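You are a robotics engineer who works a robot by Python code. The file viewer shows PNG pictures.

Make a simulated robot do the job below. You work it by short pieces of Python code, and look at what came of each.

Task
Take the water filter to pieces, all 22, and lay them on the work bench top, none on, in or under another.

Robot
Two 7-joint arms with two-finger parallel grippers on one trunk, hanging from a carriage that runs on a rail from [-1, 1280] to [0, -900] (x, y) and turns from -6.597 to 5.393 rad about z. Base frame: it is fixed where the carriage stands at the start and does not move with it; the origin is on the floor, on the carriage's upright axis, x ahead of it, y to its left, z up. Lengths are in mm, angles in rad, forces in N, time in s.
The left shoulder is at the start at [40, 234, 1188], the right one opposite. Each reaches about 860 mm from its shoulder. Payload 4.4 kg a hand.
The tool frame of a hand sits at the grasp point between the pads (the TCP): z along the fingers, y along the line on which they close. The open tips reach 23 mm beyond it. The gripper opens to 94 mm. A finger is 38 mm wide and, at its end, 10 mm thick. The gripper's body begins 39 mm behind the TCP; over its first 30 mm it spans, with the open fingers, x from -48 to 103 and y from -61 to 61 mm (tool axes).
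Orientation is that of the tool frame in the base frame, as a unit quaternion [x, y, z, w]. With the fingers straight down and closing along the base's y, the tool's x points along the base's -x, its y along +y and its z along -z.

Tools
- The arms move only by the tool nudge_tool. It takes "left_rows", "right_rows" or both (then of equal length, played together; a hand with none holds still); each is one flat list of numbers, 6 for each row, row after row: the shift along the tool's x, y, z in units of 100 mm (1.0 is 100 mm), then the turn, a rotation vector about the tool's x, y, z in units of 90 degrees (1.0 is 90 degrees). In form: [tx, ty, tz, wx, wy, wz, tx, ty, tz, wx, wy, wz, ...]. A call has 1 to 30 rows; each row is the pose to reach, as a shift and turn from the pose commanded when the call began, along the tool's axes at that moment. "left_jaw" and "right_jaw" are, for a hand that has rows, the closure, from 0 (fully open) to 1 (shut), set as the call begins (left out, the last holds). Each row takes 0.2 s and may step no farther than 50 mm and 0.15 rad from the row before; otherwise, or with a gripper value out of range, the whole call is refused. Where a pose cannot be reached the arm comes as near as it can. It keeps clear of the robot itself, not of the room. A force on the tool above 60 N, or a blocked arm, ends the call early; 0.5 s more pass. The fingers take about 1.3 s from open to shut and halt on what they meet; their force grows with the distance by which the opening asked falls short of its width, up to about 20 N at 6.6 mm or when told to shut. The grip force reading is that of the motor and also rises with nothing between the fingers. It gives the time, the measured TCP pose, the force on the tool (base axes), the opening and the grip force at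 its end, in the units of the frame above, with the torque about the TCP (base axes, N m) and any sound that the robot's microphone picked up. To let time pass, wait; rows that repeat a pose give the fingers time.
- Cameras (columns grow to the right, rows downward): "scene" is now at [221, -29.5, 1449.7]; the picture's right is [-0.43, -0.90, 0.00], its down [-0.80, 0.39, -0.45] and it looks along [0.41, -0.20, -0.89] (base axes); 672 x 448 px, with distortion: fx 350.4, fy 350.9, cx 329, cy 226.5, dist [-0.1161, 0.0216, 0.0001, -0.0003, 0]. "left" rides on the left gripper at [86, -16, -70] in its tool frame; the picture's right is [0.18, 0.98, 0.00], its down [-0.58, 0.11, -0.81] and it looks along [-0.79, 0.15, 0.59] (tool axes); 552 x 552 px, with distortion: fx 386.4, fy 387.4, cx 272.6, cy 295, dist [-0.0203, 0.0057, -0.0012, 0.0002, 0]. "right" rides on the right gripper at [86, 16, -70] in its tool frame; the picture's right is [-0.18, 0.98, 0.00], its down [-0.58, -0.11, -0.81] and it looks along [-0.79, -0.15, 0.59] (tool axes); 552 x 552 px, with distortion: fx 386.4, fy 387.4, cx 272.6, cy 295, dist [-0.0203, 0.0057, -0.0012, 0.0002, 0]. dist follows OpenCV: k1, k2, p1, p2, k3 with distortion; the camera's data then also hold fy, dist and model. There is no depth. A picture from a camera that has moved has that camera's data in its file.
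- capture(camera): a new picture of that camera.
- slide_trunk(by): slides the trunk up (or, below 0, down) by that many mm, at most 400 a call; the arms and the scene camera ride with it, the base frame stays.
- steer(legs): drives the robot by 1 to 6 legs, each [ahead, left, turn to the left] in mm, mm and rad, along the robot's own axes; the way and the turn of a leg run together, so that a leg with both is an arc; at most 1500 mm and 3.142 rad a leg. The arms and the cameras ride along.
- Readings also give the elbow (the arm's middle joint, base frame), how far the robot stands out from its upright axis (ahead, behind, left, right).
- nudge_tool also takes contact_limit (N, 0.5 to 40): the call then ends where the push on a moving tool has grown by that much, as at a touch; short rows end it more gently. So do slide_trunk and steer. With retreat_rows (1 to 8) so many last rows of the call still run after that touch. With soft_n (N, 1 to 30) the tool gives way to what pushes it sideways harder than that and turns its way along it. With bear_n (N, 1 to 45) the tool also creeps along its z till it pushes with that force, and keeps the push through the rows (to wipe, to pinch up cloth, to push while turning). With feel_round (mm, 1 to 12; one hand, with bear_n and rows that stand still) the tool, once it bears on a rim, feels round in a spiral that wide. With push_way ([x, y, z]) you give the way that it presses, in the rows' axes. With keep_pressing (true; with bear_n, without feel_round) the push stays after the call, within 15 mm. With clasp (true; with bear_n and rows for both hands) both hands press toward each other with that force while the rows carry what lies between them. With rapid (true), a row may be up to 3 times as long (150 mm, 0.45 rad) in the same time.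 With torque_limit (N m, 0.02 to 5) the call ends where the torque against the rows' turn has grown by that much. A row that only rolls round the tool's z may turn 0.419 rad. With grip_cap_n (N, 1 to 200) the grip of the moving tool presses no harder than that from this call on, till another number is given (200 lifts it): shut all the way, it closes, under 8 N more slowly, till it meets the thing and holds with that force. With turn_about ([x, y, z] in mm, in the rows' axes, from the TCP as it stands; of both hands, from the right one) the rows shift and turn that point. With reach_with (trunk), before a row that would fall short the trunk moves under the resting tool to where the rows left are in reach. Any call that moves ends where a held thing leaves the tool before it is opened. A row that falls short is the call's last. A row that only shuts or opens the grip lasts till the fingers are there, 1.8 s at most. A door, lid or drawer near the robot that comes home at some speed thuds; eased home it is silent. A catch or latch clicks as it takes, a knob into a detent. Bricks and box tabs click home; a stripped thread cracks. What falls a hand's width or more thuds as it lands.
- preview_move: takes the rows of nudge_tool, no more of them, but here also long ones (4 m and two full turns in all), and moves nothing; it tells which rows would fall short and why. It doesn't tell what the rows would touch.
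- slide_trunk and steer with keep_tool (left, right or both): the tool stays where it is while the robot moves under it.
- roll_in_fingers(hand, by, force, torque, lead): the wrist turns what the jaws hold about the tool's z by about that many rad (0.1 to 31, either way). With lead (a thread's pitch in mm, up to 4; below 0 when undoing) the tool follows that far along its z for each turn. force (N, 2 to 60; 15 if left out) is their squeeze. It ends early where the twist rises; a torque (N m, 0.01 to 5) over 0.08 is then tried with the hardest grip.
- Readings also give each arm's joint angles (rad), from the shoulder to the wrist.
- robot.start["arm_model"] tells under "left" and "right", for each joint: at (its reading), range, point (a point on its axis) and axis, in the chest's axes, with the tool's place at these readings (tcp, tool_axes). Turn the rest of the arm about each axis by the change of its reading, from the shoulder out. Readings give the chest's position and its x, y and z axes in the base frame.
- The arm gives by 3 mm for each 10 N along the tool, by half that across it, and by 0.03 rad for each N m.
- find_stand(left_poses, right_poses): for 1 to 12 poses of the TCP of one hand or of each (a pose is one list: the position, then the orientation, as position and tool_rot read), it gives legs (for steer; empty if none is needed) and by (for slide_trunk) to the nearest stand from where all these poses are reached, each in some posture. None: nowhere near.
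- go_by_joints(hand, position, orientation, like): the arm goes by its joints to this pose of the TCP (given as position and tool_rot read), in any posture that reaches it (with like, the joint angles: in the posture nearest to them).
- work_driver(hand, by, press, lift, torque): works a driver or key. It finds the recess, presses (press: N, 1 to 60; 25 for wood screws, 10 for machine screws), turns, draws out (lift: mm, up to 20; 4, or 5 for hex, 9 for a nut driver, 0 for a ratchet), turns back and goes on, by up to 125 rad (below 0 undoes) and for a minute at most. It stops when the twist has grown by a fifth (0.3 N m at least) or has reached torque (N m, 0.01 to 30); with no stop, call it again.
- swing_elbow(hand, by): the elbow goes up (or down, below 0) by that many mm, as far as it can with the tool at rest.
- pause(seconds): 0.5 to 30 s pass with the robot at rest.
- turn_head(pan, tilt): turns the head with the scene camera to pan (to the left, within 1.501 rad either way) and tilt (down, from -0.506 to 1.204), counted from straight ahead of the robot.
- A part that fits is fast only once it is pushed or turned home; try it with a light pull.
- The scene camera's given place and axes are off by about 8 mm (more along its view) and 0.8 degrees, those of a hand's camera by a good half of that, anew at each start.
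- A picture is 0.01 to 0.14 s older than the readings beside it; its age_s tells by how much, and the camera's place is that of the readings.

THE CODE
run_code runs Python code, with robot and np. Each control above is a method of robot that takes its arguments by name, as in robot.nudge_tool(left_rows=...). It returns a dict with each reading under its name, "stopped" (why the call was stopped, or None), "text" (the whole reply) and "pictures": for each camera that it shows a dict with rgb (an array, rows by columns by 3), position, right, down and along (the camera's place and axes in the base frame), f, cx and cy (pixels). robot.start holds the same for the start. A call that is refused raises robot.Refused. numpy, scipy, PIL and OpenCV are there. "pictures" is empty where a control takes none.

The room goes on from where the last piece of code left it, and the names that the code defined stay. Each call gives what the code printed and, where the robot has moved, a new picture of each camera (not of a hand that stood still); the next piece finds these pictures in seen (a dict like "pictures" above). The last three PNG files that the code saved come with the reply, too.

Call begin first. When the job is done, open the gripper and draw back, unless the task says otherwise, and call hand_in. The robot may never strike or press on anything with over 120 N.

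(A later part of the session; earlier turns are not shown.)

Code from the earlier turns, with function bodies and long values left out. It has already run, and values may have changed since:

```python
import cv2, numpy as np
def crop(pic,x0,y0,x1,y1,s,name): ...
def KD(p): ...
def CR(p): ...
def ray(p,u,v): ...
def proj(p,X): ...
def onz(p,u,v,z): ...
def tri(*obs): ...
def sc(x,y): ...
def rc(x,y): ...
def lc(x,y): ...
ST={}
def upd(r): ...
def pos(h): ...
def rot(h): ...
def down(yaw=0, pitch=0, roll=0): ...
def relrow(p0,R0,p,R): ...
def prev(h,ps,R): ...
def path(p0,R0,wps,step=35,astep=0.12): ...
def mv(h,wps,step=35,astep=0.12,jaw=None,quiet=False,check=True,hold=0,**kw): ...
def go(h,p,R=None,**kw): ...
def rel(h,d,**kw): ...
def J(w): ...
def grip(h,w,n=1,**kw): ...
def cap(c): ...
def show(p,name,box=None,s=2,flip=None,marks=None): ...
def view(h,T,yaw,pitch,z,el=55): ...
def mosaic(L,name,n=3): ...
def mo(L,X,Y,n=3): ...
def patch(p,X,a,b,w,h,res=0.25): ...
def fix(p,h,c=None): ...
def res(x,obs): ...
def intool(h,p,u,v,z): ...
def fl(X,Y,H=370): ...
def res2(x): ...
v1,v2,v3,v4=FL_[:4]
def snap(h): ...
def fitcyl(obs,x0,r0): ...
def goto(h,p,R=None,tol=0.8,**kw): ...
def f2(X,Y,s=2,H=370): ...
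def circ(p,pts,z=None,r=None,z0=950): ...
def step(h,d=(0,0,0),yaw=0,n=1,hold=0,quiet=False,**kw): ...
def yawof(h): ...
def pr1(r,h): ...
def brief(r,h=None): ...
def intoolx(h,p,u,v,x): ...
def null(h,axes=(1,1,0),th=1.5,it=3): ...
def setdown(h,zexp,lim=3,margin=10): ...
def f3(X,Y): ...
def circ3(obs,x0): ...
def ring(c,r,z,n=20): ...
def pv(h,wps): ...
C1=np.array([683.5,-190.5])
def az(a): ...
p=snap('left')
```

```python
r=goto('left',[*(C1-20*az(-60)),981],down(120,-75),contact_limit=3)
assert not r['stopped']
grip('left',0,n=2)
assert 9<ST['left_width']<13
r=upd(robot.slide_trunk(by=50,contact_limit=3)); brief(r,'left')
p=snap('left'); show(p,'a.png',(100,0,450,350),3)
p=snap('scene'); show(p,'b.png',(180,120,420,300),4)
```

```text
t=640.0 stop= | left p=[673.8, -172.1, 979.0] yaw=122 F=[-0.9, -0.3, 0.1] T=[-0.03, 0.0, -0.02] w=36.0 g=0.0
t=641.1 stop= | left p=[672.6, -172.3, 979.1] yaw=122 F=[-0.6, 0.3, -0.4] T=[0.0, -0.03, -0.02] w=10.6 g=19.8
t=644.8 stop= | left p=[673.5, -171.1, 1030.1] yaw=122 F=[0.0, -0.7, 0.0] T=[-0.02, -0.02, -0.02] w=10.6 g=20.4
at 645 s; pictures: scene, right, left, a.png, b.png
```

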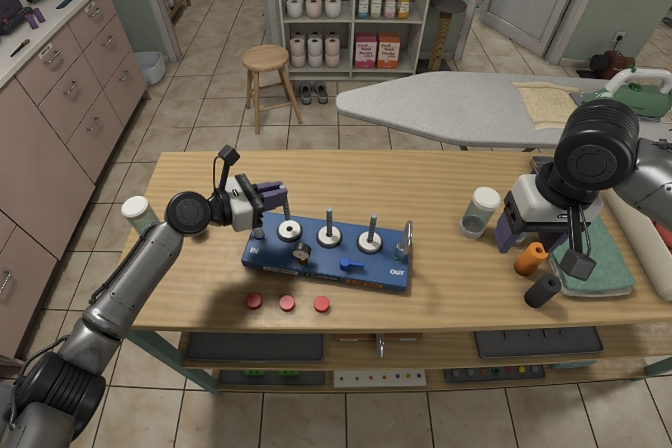

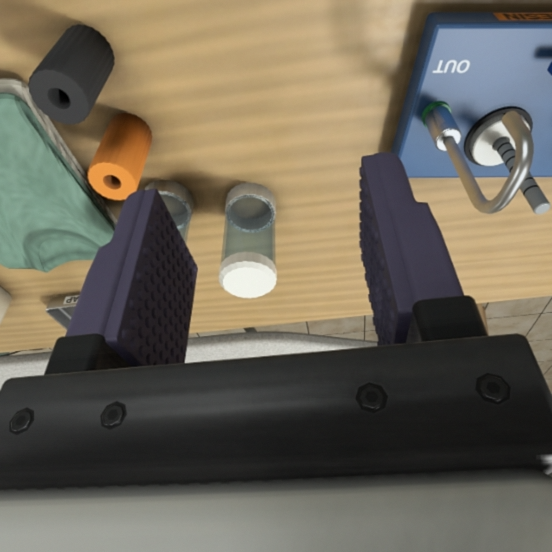

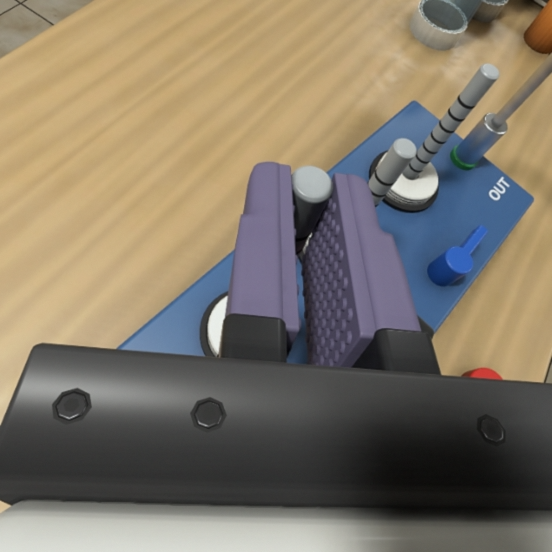

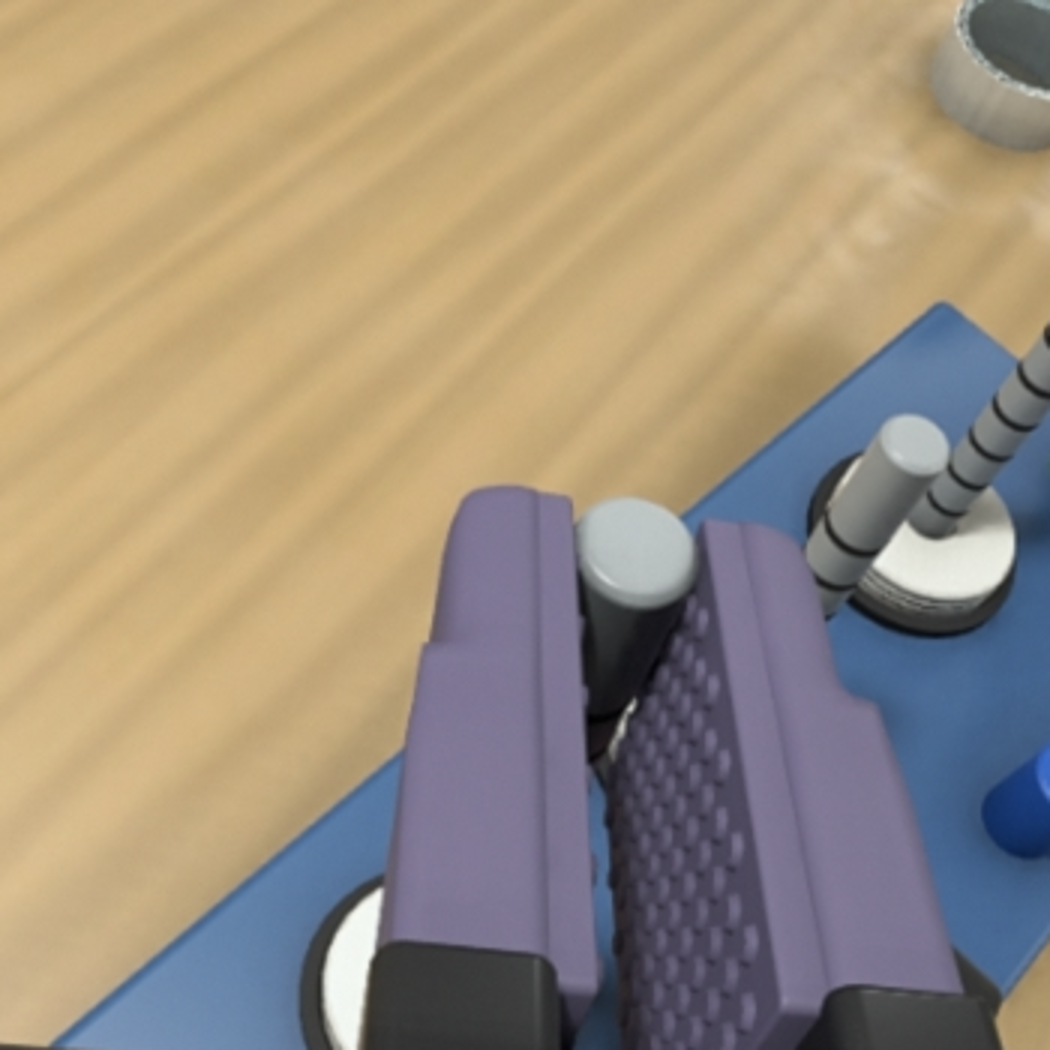

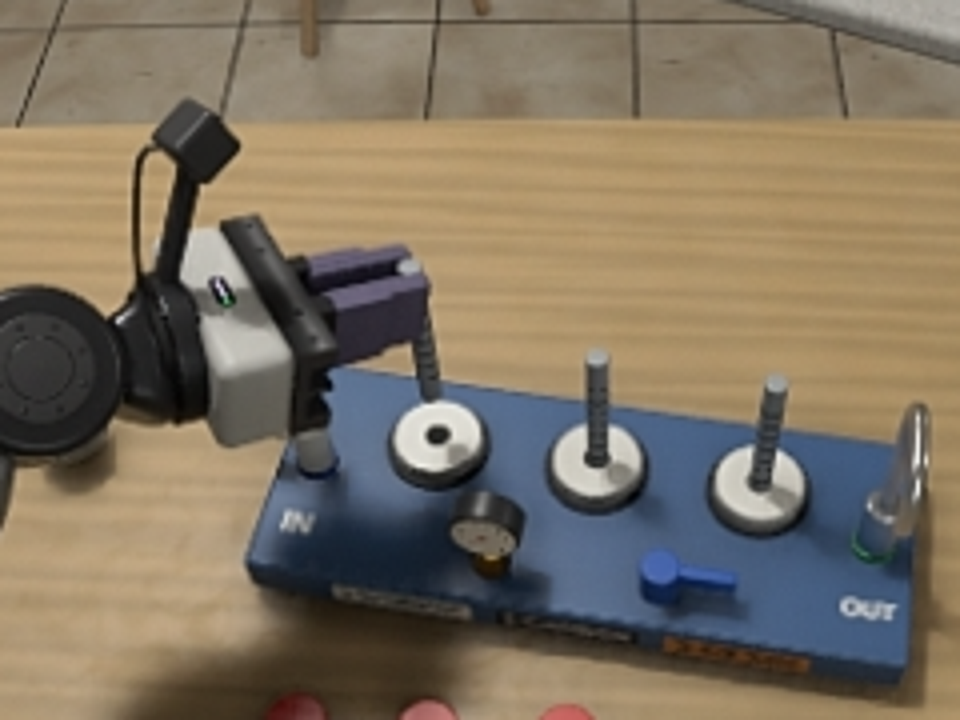

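```python
Rg=rot('left'); axis_t=Rg.inv().apply([0,0,1.]); print(axis_t*100)
r=mv('left',[([620,-80,1110],down(110,-60)),([570,0,1100],down(70,15))],quiet=True,step=25,astep=0.1)
r=mv('left',[([530,90,1020],down(0,15))],quiet=True,step=25,astep=0.1)
r=upd(robot.slide_trunk(by=-50))
r=goto('left',[525,95,915],down(0,15))
print(rot('left').apply(axis_t)*100,ST['left_elbow'],ST['left_joint angles'],ST['chest position'])
r=mv('right',[([480,-400,1100],down(40,10))],quiet=True)
p=snap('scene'); show(p,'b.png',(0,150,300,400),3)
```

```text
[ 96.6   0.9 -26. ]
t=655.5 stop= | left p=[525.0, 96.3, 914.5] yaw=-0 F=[0.5, 0.1, -0.2] T=[-0.01, 0.01, -0.01] w=10.6 g=20.0
[-100.     1.1   -0.8] [214.4, 270.5, 1139.9] [1.154, 1.108, -1.429, 1.791, 1.157, -1.178, 0.733] [-0.5, -284.3, 1213.5]
at 657 s; pictures: scene, right, left, b.png
```

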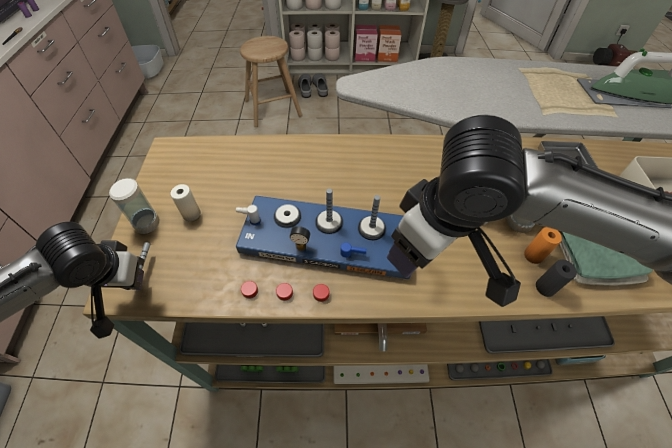

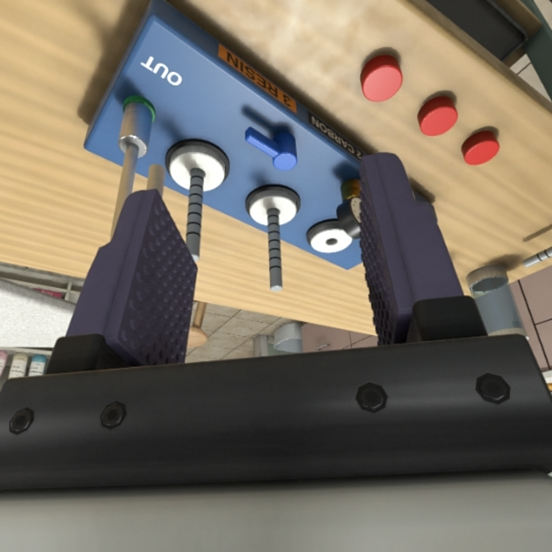

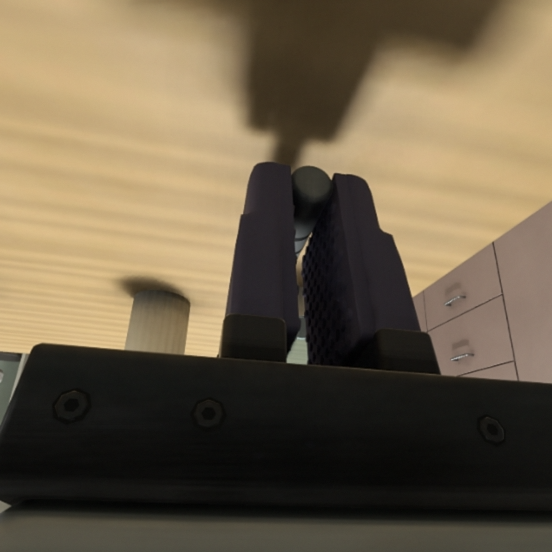

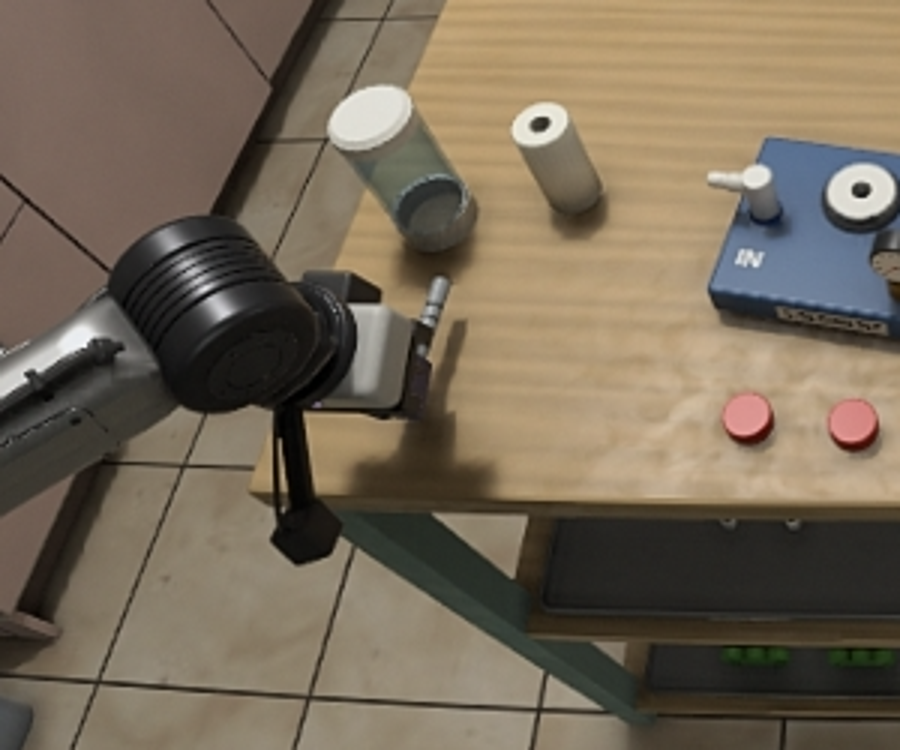

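```python
setdown('left',887,lim=2)
grip('left',16,n=4)
a=snap('left')
grip('left',26,n=4)
r=go('left',pos('left')+[0,0,25],None,step=5)
r=go('left',pos('left')+[-10,0,70],None)
a=snap('left'); upd(robot.pause(seconds=2)); b=snap('left')
mosaic([a,b],'a.png',2)
```

```text
t=659.8 stop=stopped in row 6 (left hand): the force on the tool changed by as much as was asked; the commanded pose now li | left p=[527.4, 96.6, 889.1] yaw=-0 F=[0.2, 0.9, -0.4] T=[0.03, 0.05, -0.01] w=10.6 g=20.4
t=661.2 stop= | left p=[527.4, 96.6, 889.1] yaw=-0 F=[0.3, -0.9, 0.2] T=[0.02, -0.01, 0.01] w=15.4 g=0.1
t=662.6 stop= | left p=[527.4, 96.6, 889.1] yaw=-0 F=[0.1, 0.4, -0.5] T=[-0.01, 0.02, 0.0] w=25.4 g=0.0
t=664.0 stop= | left p=[525.8, 95.8, 913.6] yaw=-0 F=[-0.7, 0.6, -0.3] T=[0.0, -0.03, 0.0] w=25.4 g=0.1
t=665.0 stop= | left p=[516.3, 96.0, 981.8] yaw=-0 F=[0.1, 0.0, 0.3] T=[-0.01, 0.02, 0.01] w=25.4 g=0.1
at 667 s; pictures: scene, left, a.png
```

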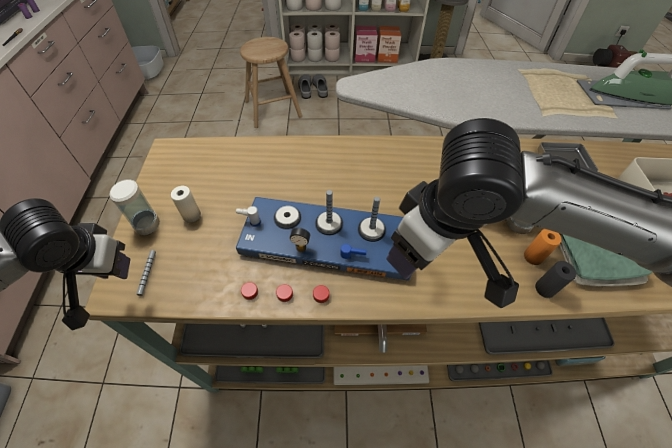

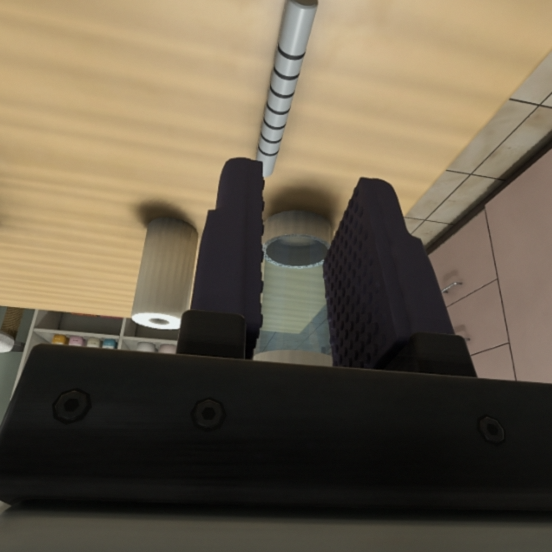

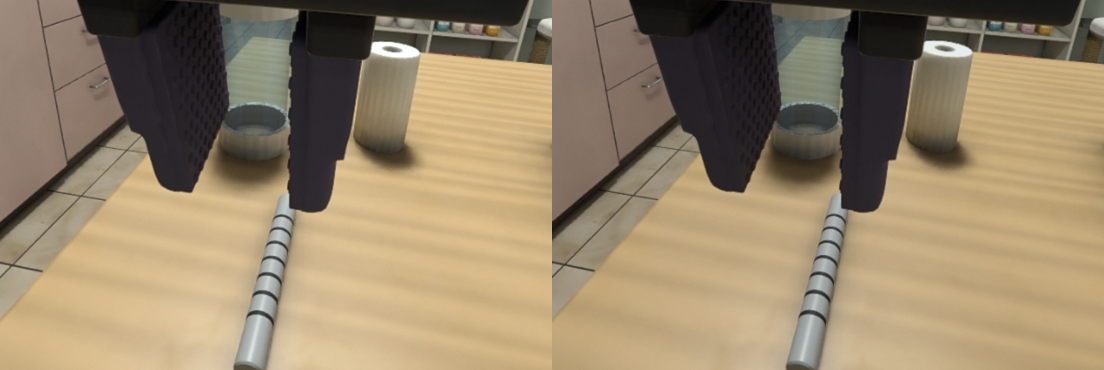

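```python
r=mv('right',[([480,-520,1100],down(0,0))],quiet=True)
r=mv('left',[([530,0,1060],down(0,5)),([560,-210,1040],down(-10,0))],quiet=True,jaw=J(70))
g1=snap('left')
G=np.array([608.3,-223.7])
r=goto('left',[*G,995],down(-10,0))
g2=snap('left')
show(g1,'a.png',(100,0,450,350),3,flip=True); show(g2,'b.png',(100,0,450,350),3,flip=True)
```

```text
t=672.6 stop= | left p=[608.3, -223.8, 994.6] yaw=-10 F=[0.6, 0.4, 0.6] T=[0.0, 0.0, 0.0] w=70.0 g=0.0
at 673 s; pictures: scene, right, left, a.png, b.png
```

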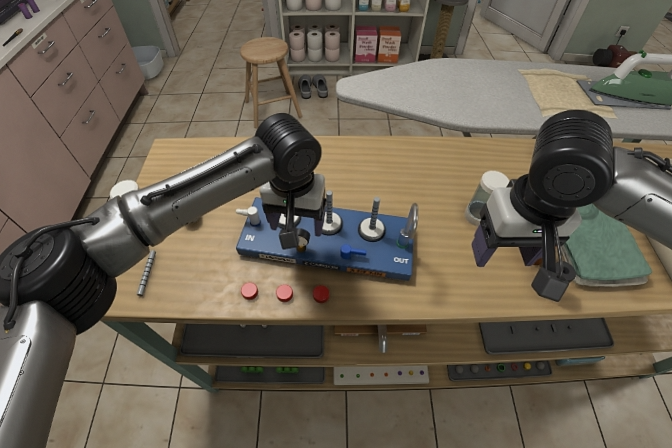

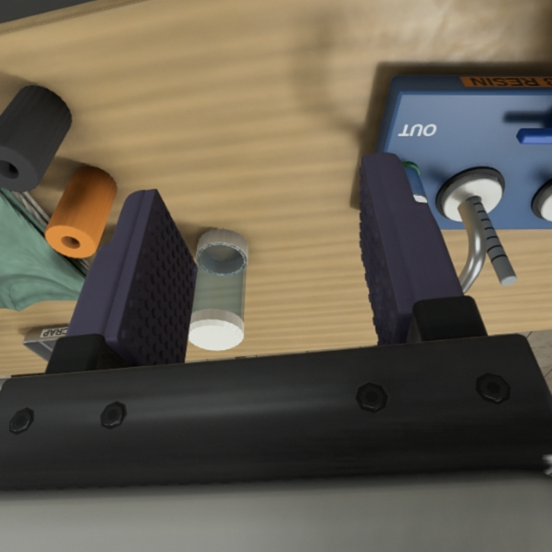

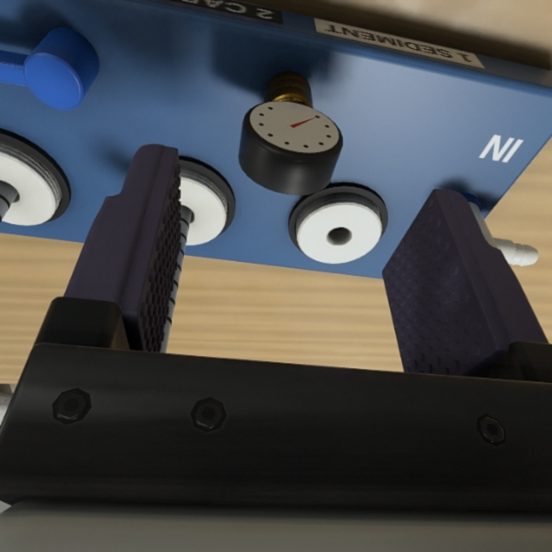

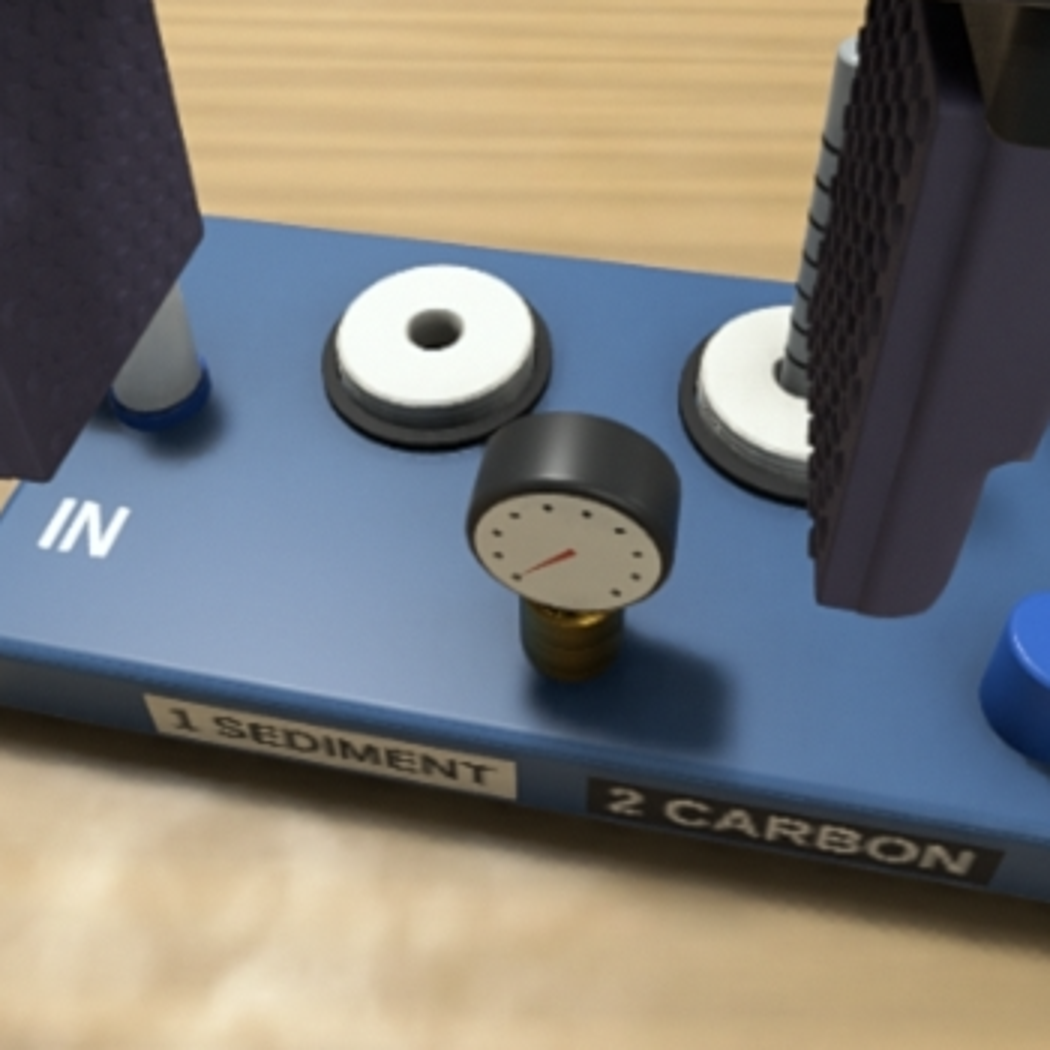

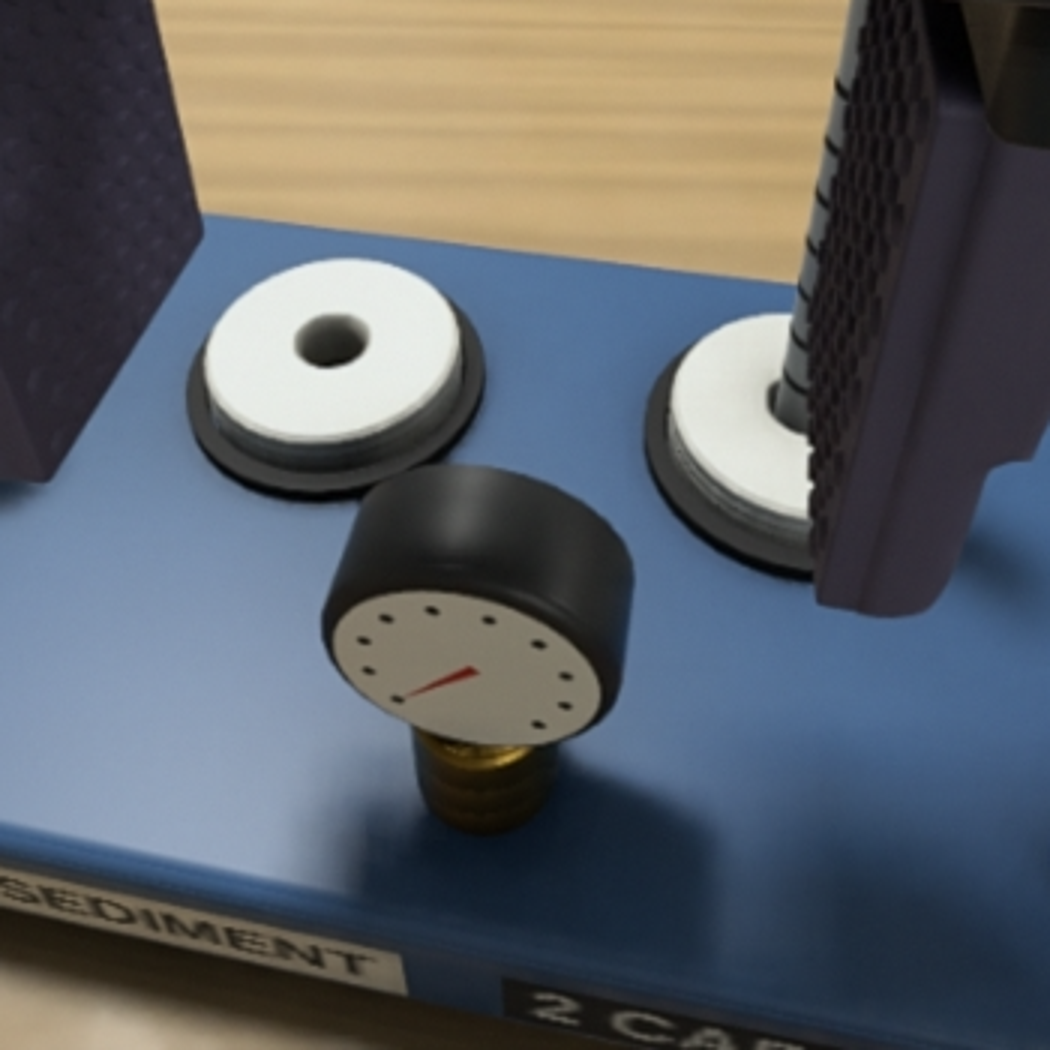

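```python
def tg(a,b,c=None):
    o=[(g1,*f3(*a)),(g2,*f3(*b))]
    if c: o.append((v4,*fl(*c)))
    return tri(*o)
A=tg((498,555),(369,671),(352,271));B=tg((636,576),(566,706),(481,283));Cc=tg((571,552),(471,671),(421,256))
print(A,B,Cc,np.degrees(np.arctan2(*(B[0]-A[0])[1::-1])))
print(fitcyl([(g1,*f3(521,630)),(g1,*f3(623,635)),(g2,*f3(415,770)),(g2,*f3(556,775)),(v4,*fl(380,390)),(v4,*fl(485,390))],G,10))
print(circ3([(g1,*f3(*a)) for a in[(337,338),(536,333),(436,265),(430,406)]]+[(g2,*f3(*a)) for a in [(205,355),(462,345),(335,258),(325,441)]],[684,-191,901,24]))
print(circ3([(g1,*f3(*a)) for a in[(322,368),(552,355),(430,449),(360,428),(510,424)]]+[(g2,*f3(*a)) for a in [(187,395),(487,372),(320,499),(235,470),(440,455)]],[684,-191,891,29]))
```

```text
(array([ 602.9, -208.7,  926.7]), array([0.1, 0.1, 0. ])) (array([ 598.6, -233.2,  926.7]), array([0.1, 0.1, 0.1])) (array([ 600.6, -221.8,  931. ]), array([0.1, 0.1, 0.1])) -99.9390105956642
(array([ 608.9, -222.4,   10.3]), array([-0.1,  0.1,  0.2, -0.3, -0.1,  0.2]))
(array([ 684.5, -190.2,  901.5,   24.6]), array([ 0.2,  0.1, -0.4,  0. ,  0.1,  0.1,  0.2, -0.3]))
(array([ 686.7, -189.6,  890. ,   29.5]), array([ 0. , -0.3,  0.5, -0.3, -0.1,  0.4,  0.1,  0.6, -0.9, -0. ]))
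at 673 s; pictures: none, as the robot has not moved
```

```python
G=np.array([608.9,-222.5])
r=goto('left',[*G,940],down(-10,0),contact_limit=3,jaw=J(56))
assert not r['stopped']
grip('left',0,n=2)
brief(null('left'),'left')
for i in range(4):
    r=step('left',(0,0,1),n=1,hold=3,quiet=True); pr1(r,'left')
    if r['left_force'][2]<-6: break
```

```text
t=676.3 stop= | left p=[609.7, -221.7, 941.2] yaw=-10 F=[-0.1, 0.0, -0.3] T=[-0.02, -0.02, 0.0] w=55.7 g=0.0
t=677.5 stop= | left p=[607.3, -224.3, 939.8] yaw=-10 F=[-0.4, -2.3, -0.3] T=[-0.01, 0.03, -0.03] w=36.3 g=19.6
t=680.2 stop= | left p=[607.3, -224.4, 939.8] yaw=-10 F=[0.5, -0.7, 0.5] T=[-0.06, -0.05, -0.07] w=36.3 g=20.3
left yaw -10.0 p [607.3, -224.4, 939.8] F [3.5, -2.4, -4.1] Tz -0.06 w 36.3  
left yaw -10.0 p [607.3, -224.4, 939.8] F [5.2, -3.0, -5.4] Tz -0.07 w 36.3  
left yaw -9.9 p [607.8, -223.4, 943.0] F [0.1, -1.7, -0.9] Tz 0.01 w 36.3  ['heard: pop']
left yaw -9.9 p [607.5, -223.9, 943.7] F [0.6, -0.3, -0.5] Tz 0.00 w 36.3
at 684 s; pictures: scene, left
```

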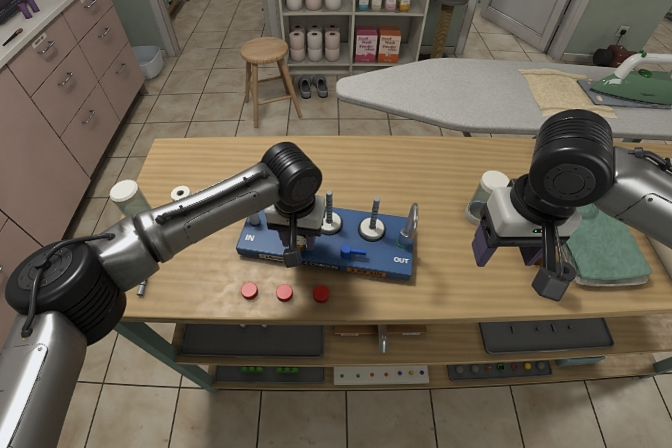

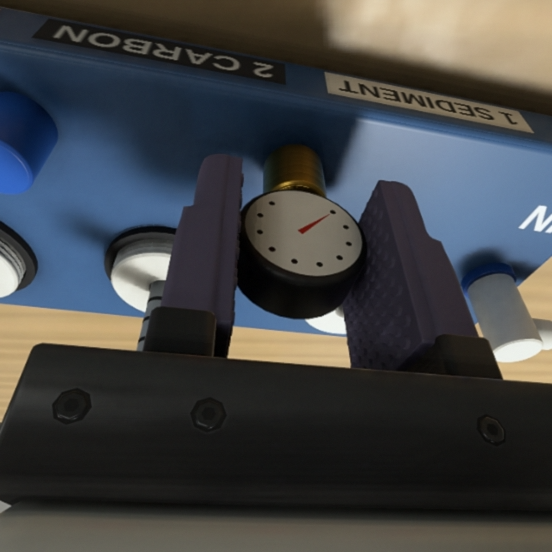

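```python
r=step('left',(0,0,-4.5),n=5,contact_limit=1.5)
grip('left',56,n=2)
r=mv('left',[([607,-224,1000],None),([560,-215,1010],down(-10,48))],quiet=True,step=25)
r=goto('left',[*(G-45*az(-10)),960],down(-10,48))
p=snap('left'); show(p,'a.png',(0,0,552,370),2,flip=True,marks=[[600.6,-221.8,931],[602.9,-208.7,926.7],[598.6,-233.2,926.7]])
print(ST['left_elbow'],ST['left_joint angles'],ST['chest position'])
pv('left',[([560,-100,1050],down(0,0)),([550,0,1000],down(0,-42)),([550,0,889],down(0,-42))])
pv('left',[([560,-100,1050],down(30,0)),([550,0,1000],down(45,-42)),([550,0,889],down(45,-42))])
```

```text
t=685.6 stop=stopped in row 5 (left hand): the force on the tool changed by as much as was asked; the commanded pose now li | left p=[608.4, -223.5, 941.8] yaw=-10 F=[0.5, -0.5, 1.0] T=[0.05, -0.02, -0.02] w=36.3 g=19.9
t=686.8 stop= | left p=[608.3, -223.5, 941.8] yaw=-10 F=[0.8, 0.2, 0.3] T=[0.02, -0.01, -0.01] w=56.3 g=0.0
t=691.3 stop= | left p=[563.1, -214.5, 958.6] yaw=-10 F=[0.6, -0.5, -0.1] T=[-0.03, 0.06, 0.0] w=56.3 g=0.0
[354.1, 119.9, 1100.7] [1.225, 0.543, -1.564, 1.916, 0.417, -1.255, 1.367] [-1.0, -283.6, 1211.9]
8 every row is in reach
9 every row is in reach
at 691 s; pictures: scene, left, a.png
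```

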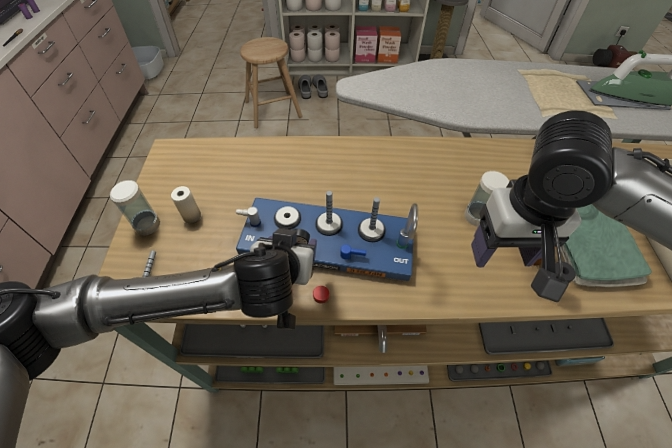

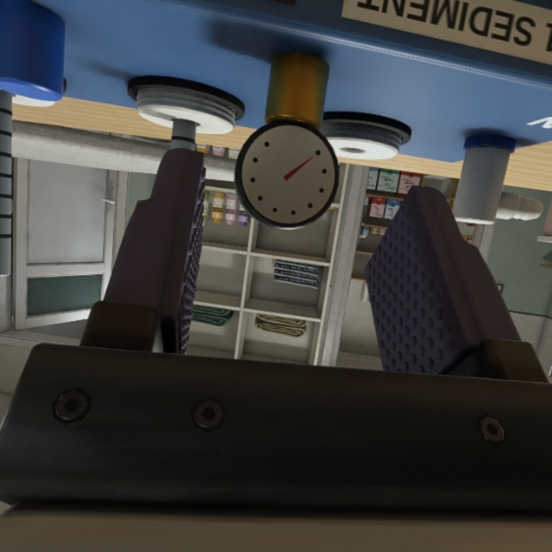

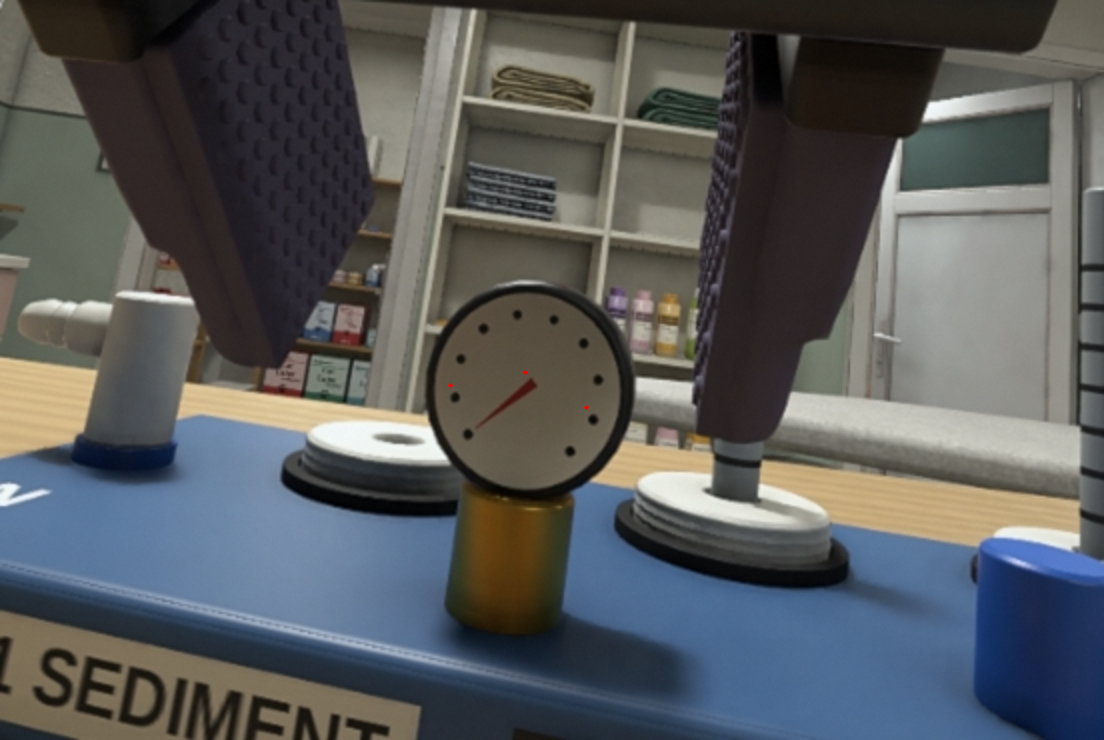

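```python
G=np.array([608.3,-223.3])
r=goto('left',[*(G-20.5*az(-10)),928],down(-10,48),contact_limit=3)
assert not r['stopped']
grip('left',0,n=2)
assert 33<ST['left_width']<39
Rg=rot('left'); axis_t=Rg.inv().apply([0,0,1.]); pg=pos('left')
r=upd(robot.slide_trunk(by=40,contact_limit=10)); brief(r,'left')
p=snap('left'); show(p,'a.png',(0,0,552,370),2,flip=True)
```

```text
t=694.5 stop= | left p=[589.1, -221.6, 927.9] yaw=-10 F=[0.7, -0.4, 0.8] T=[0.02, 0.01, -0.02] w=56.3 g=0.1
t=695.7 stop= | left p=[589.6, -221.3, 928.1] yaw=-10 F=[1.7, 0.3, -0.5] T=[-0.08, 0.05, -0.01] w=36.5 g=19.9
  heard: snap
t=698.8 stop= | left p=[589.3, -220.4, 967.2] yaw=-10 F=[0.0, -0.3, -0.5] T=[-0.01, 0.01, 0.0] w=36.5 g=20.1
  heard: pop
at 699 s; pictures: scene, right, left, a.png
```

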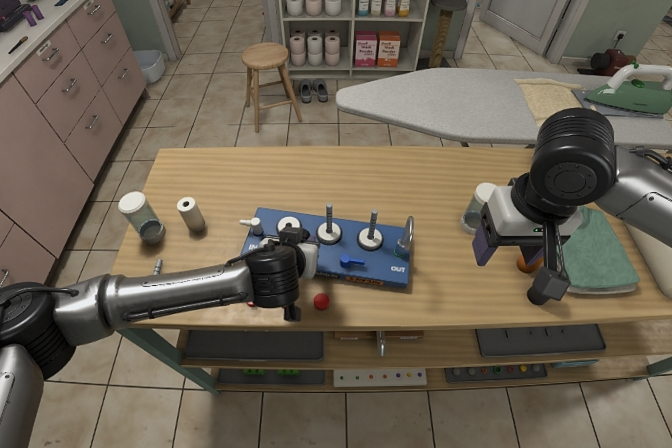

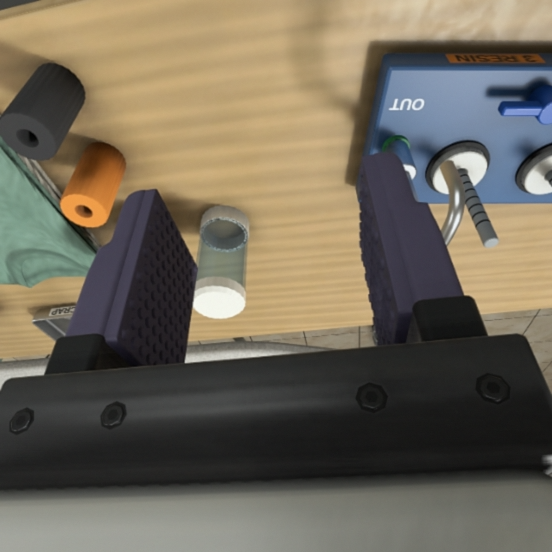

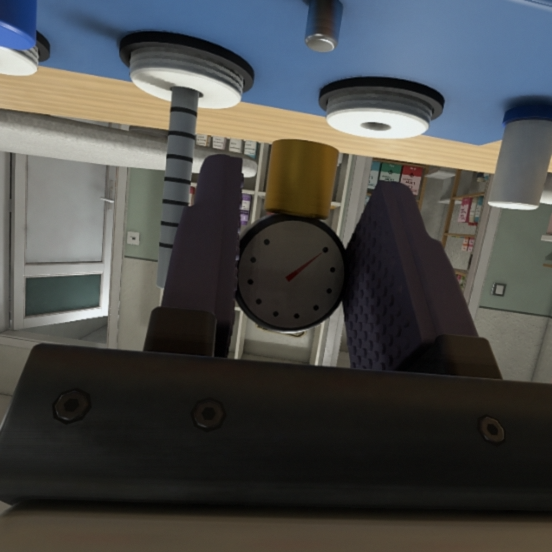

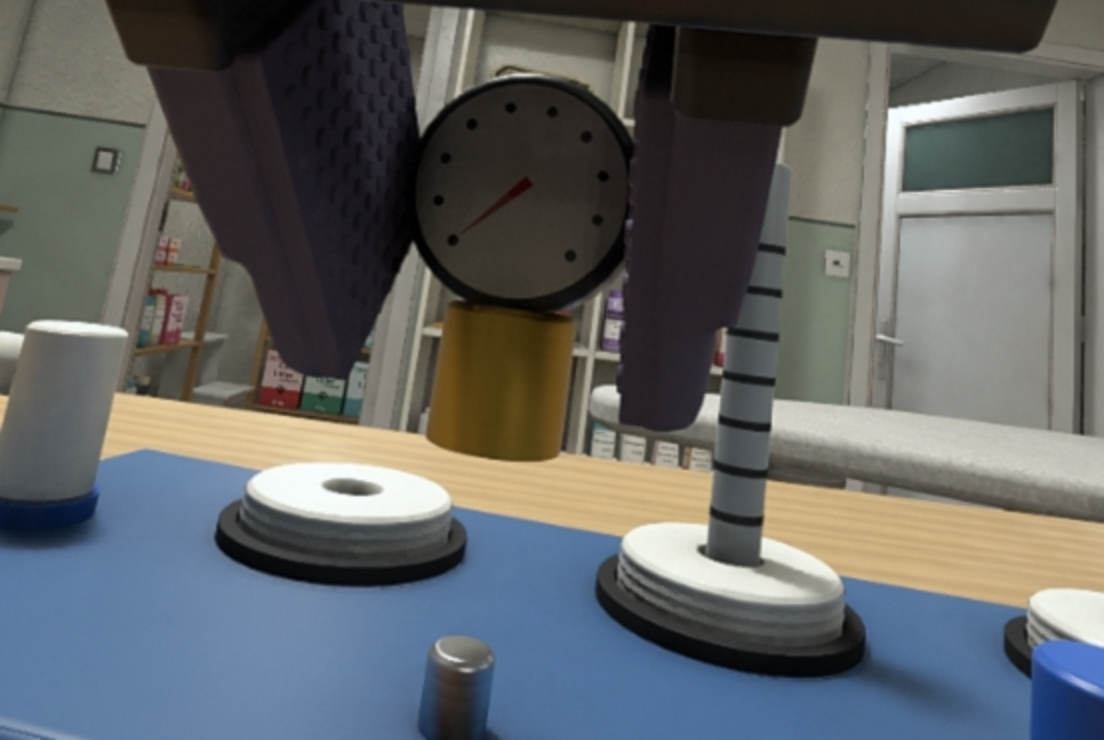

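```python
r=mv('left',[([560,-150,1020],down(-5,30)),([555,0,1030],down(0,0)),([550,5,980],down(0,-42))],quiet=True,step=25,astep=0.1)
r=upd(robot.slide_trunk(by=-25))
r=goto('left',[560,5,915],down(0,-42))
print(rot('left').apply(axis_t)*100,ST['left_elbow'],ST['left_joint angles'],ST['chest position'])
p=snap('scene'); show(p,'b.png',(0,100,300,350),3)
```

```text
t=706.0 stop= | left p=[559.7, 5.3, 916.1] yaw=-0 F=[0.7, 0.4, -0.4] T=[-0.02, -0.01, 0.02] w=36.5 g=19.8
[100.   -1.2   0.3] [376.7, 98.6, 1152.5] [1.381, 0.476, -1.822, 0.89, 1.934, -1.874, 0.398] [-0.3, -284.7, 1225.8]
at 706 s; pictures: scene, right, left, b.png
```

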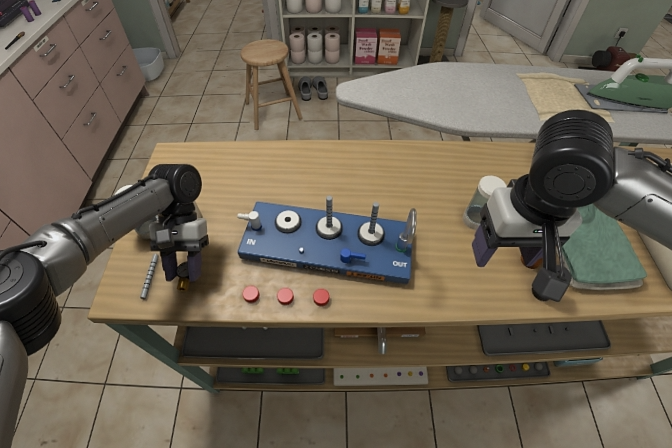

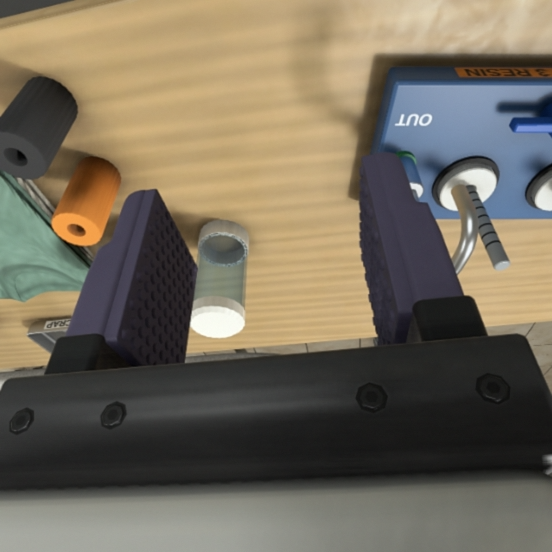

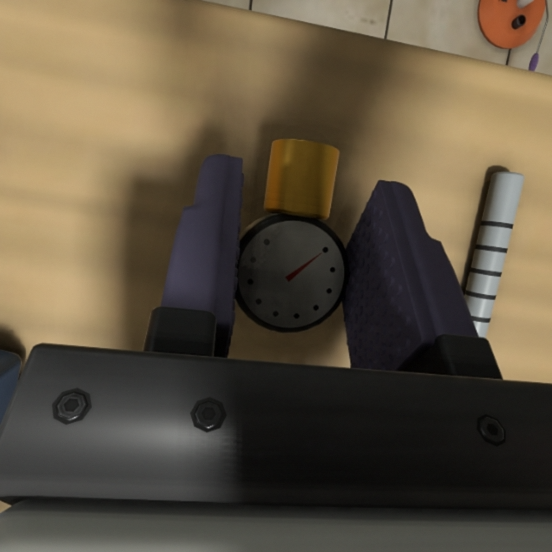

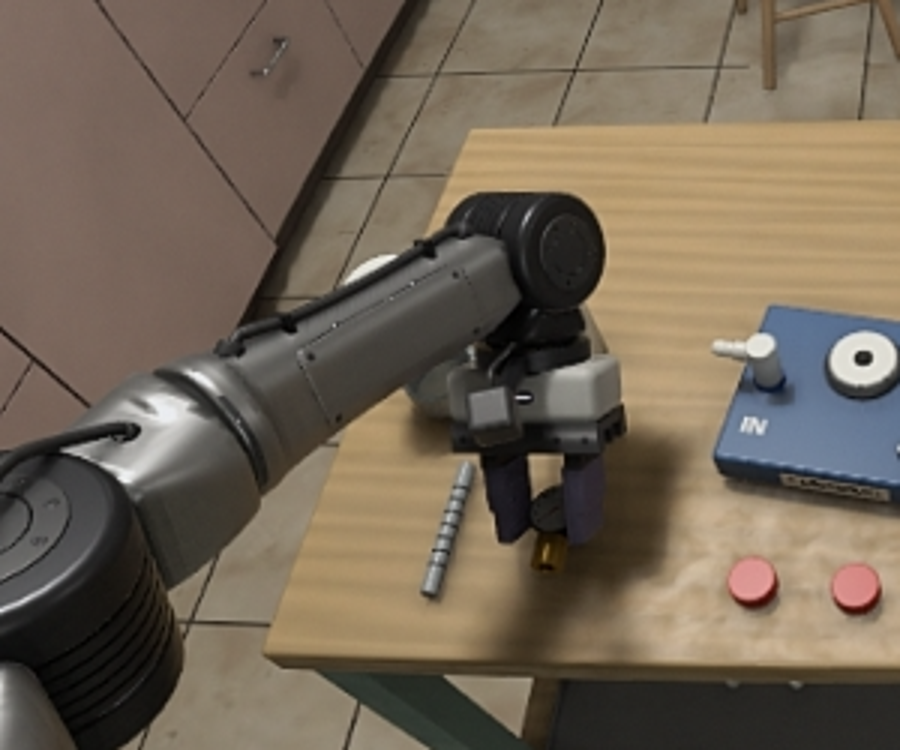

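```python
r=goto('left',[550,5,902],down(0,-42))
setdown('left',890,lim=2)
grip('left',41,n=3)
grip('left',54,n=3)
r=go('left',pos('left')+[0,0,30],None,step=10)
p=snap('left'); show(p,'a.png',(0,0,552,370),1.5,flip=True)
r=mv('left',[([545,0,1020],down(0,-20)),([600,-110,1020],down(-10,0))],quiet=True)
i1=snap('left')
I0=np.array([674,-123.])
r=mv('left',[([660,-100,1020],down(-50,0)),([680,-100,1000],down(-100,0))],quiet=True)
i2=snap('left')
show(i1,'b.png',(100,0,450,350),3,flip=True); show(i2,'c.png',(100,0,450,350),3,flip=True)
```

```text
t=707.9 stop= | left p=[548.0, 5.2, 901.1] yaw=-0 F=[0.1, -0.1, -1.2] T=[0.02, 0.02, -0.01] w=36.5 g=20.1
t=710.0 stop=stopped in row 8 (left hand): the force on the tool changed by as much as was asked; the commanded pose now li | left p=[546.2, 5.1, 891.9] yaw=-0 F=[-0.3, 0.1, -0.7] T=[-0.01, 0.03, 0.0] w=36.5 g=19.3
t=711.0 stop= | left p=[546.2, 5.2, 891.9] yaw=-0 F=[0.1, -1.0, -0.3] T=[0.01, -0.03, 0.0] w=41.5 g=0.0
t=712.1 stop= | left p=[546.2, 5.1, 891.9] yaw=-0 F=[0.4, 0.0, 0.3] T=[-0.01, -0.04, -0.01] w=54.5 g=0.0
t=713.1 stop= | left p=[547.5, 6.3, 921.1] yaw=-0 F=[0.5, 0.2, 0.0] T=[-0.02, -0.01, -0.05] w=54.5 g=0.0
at 718 s; pictures: scene, left, a.png, b.png, c.png
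```

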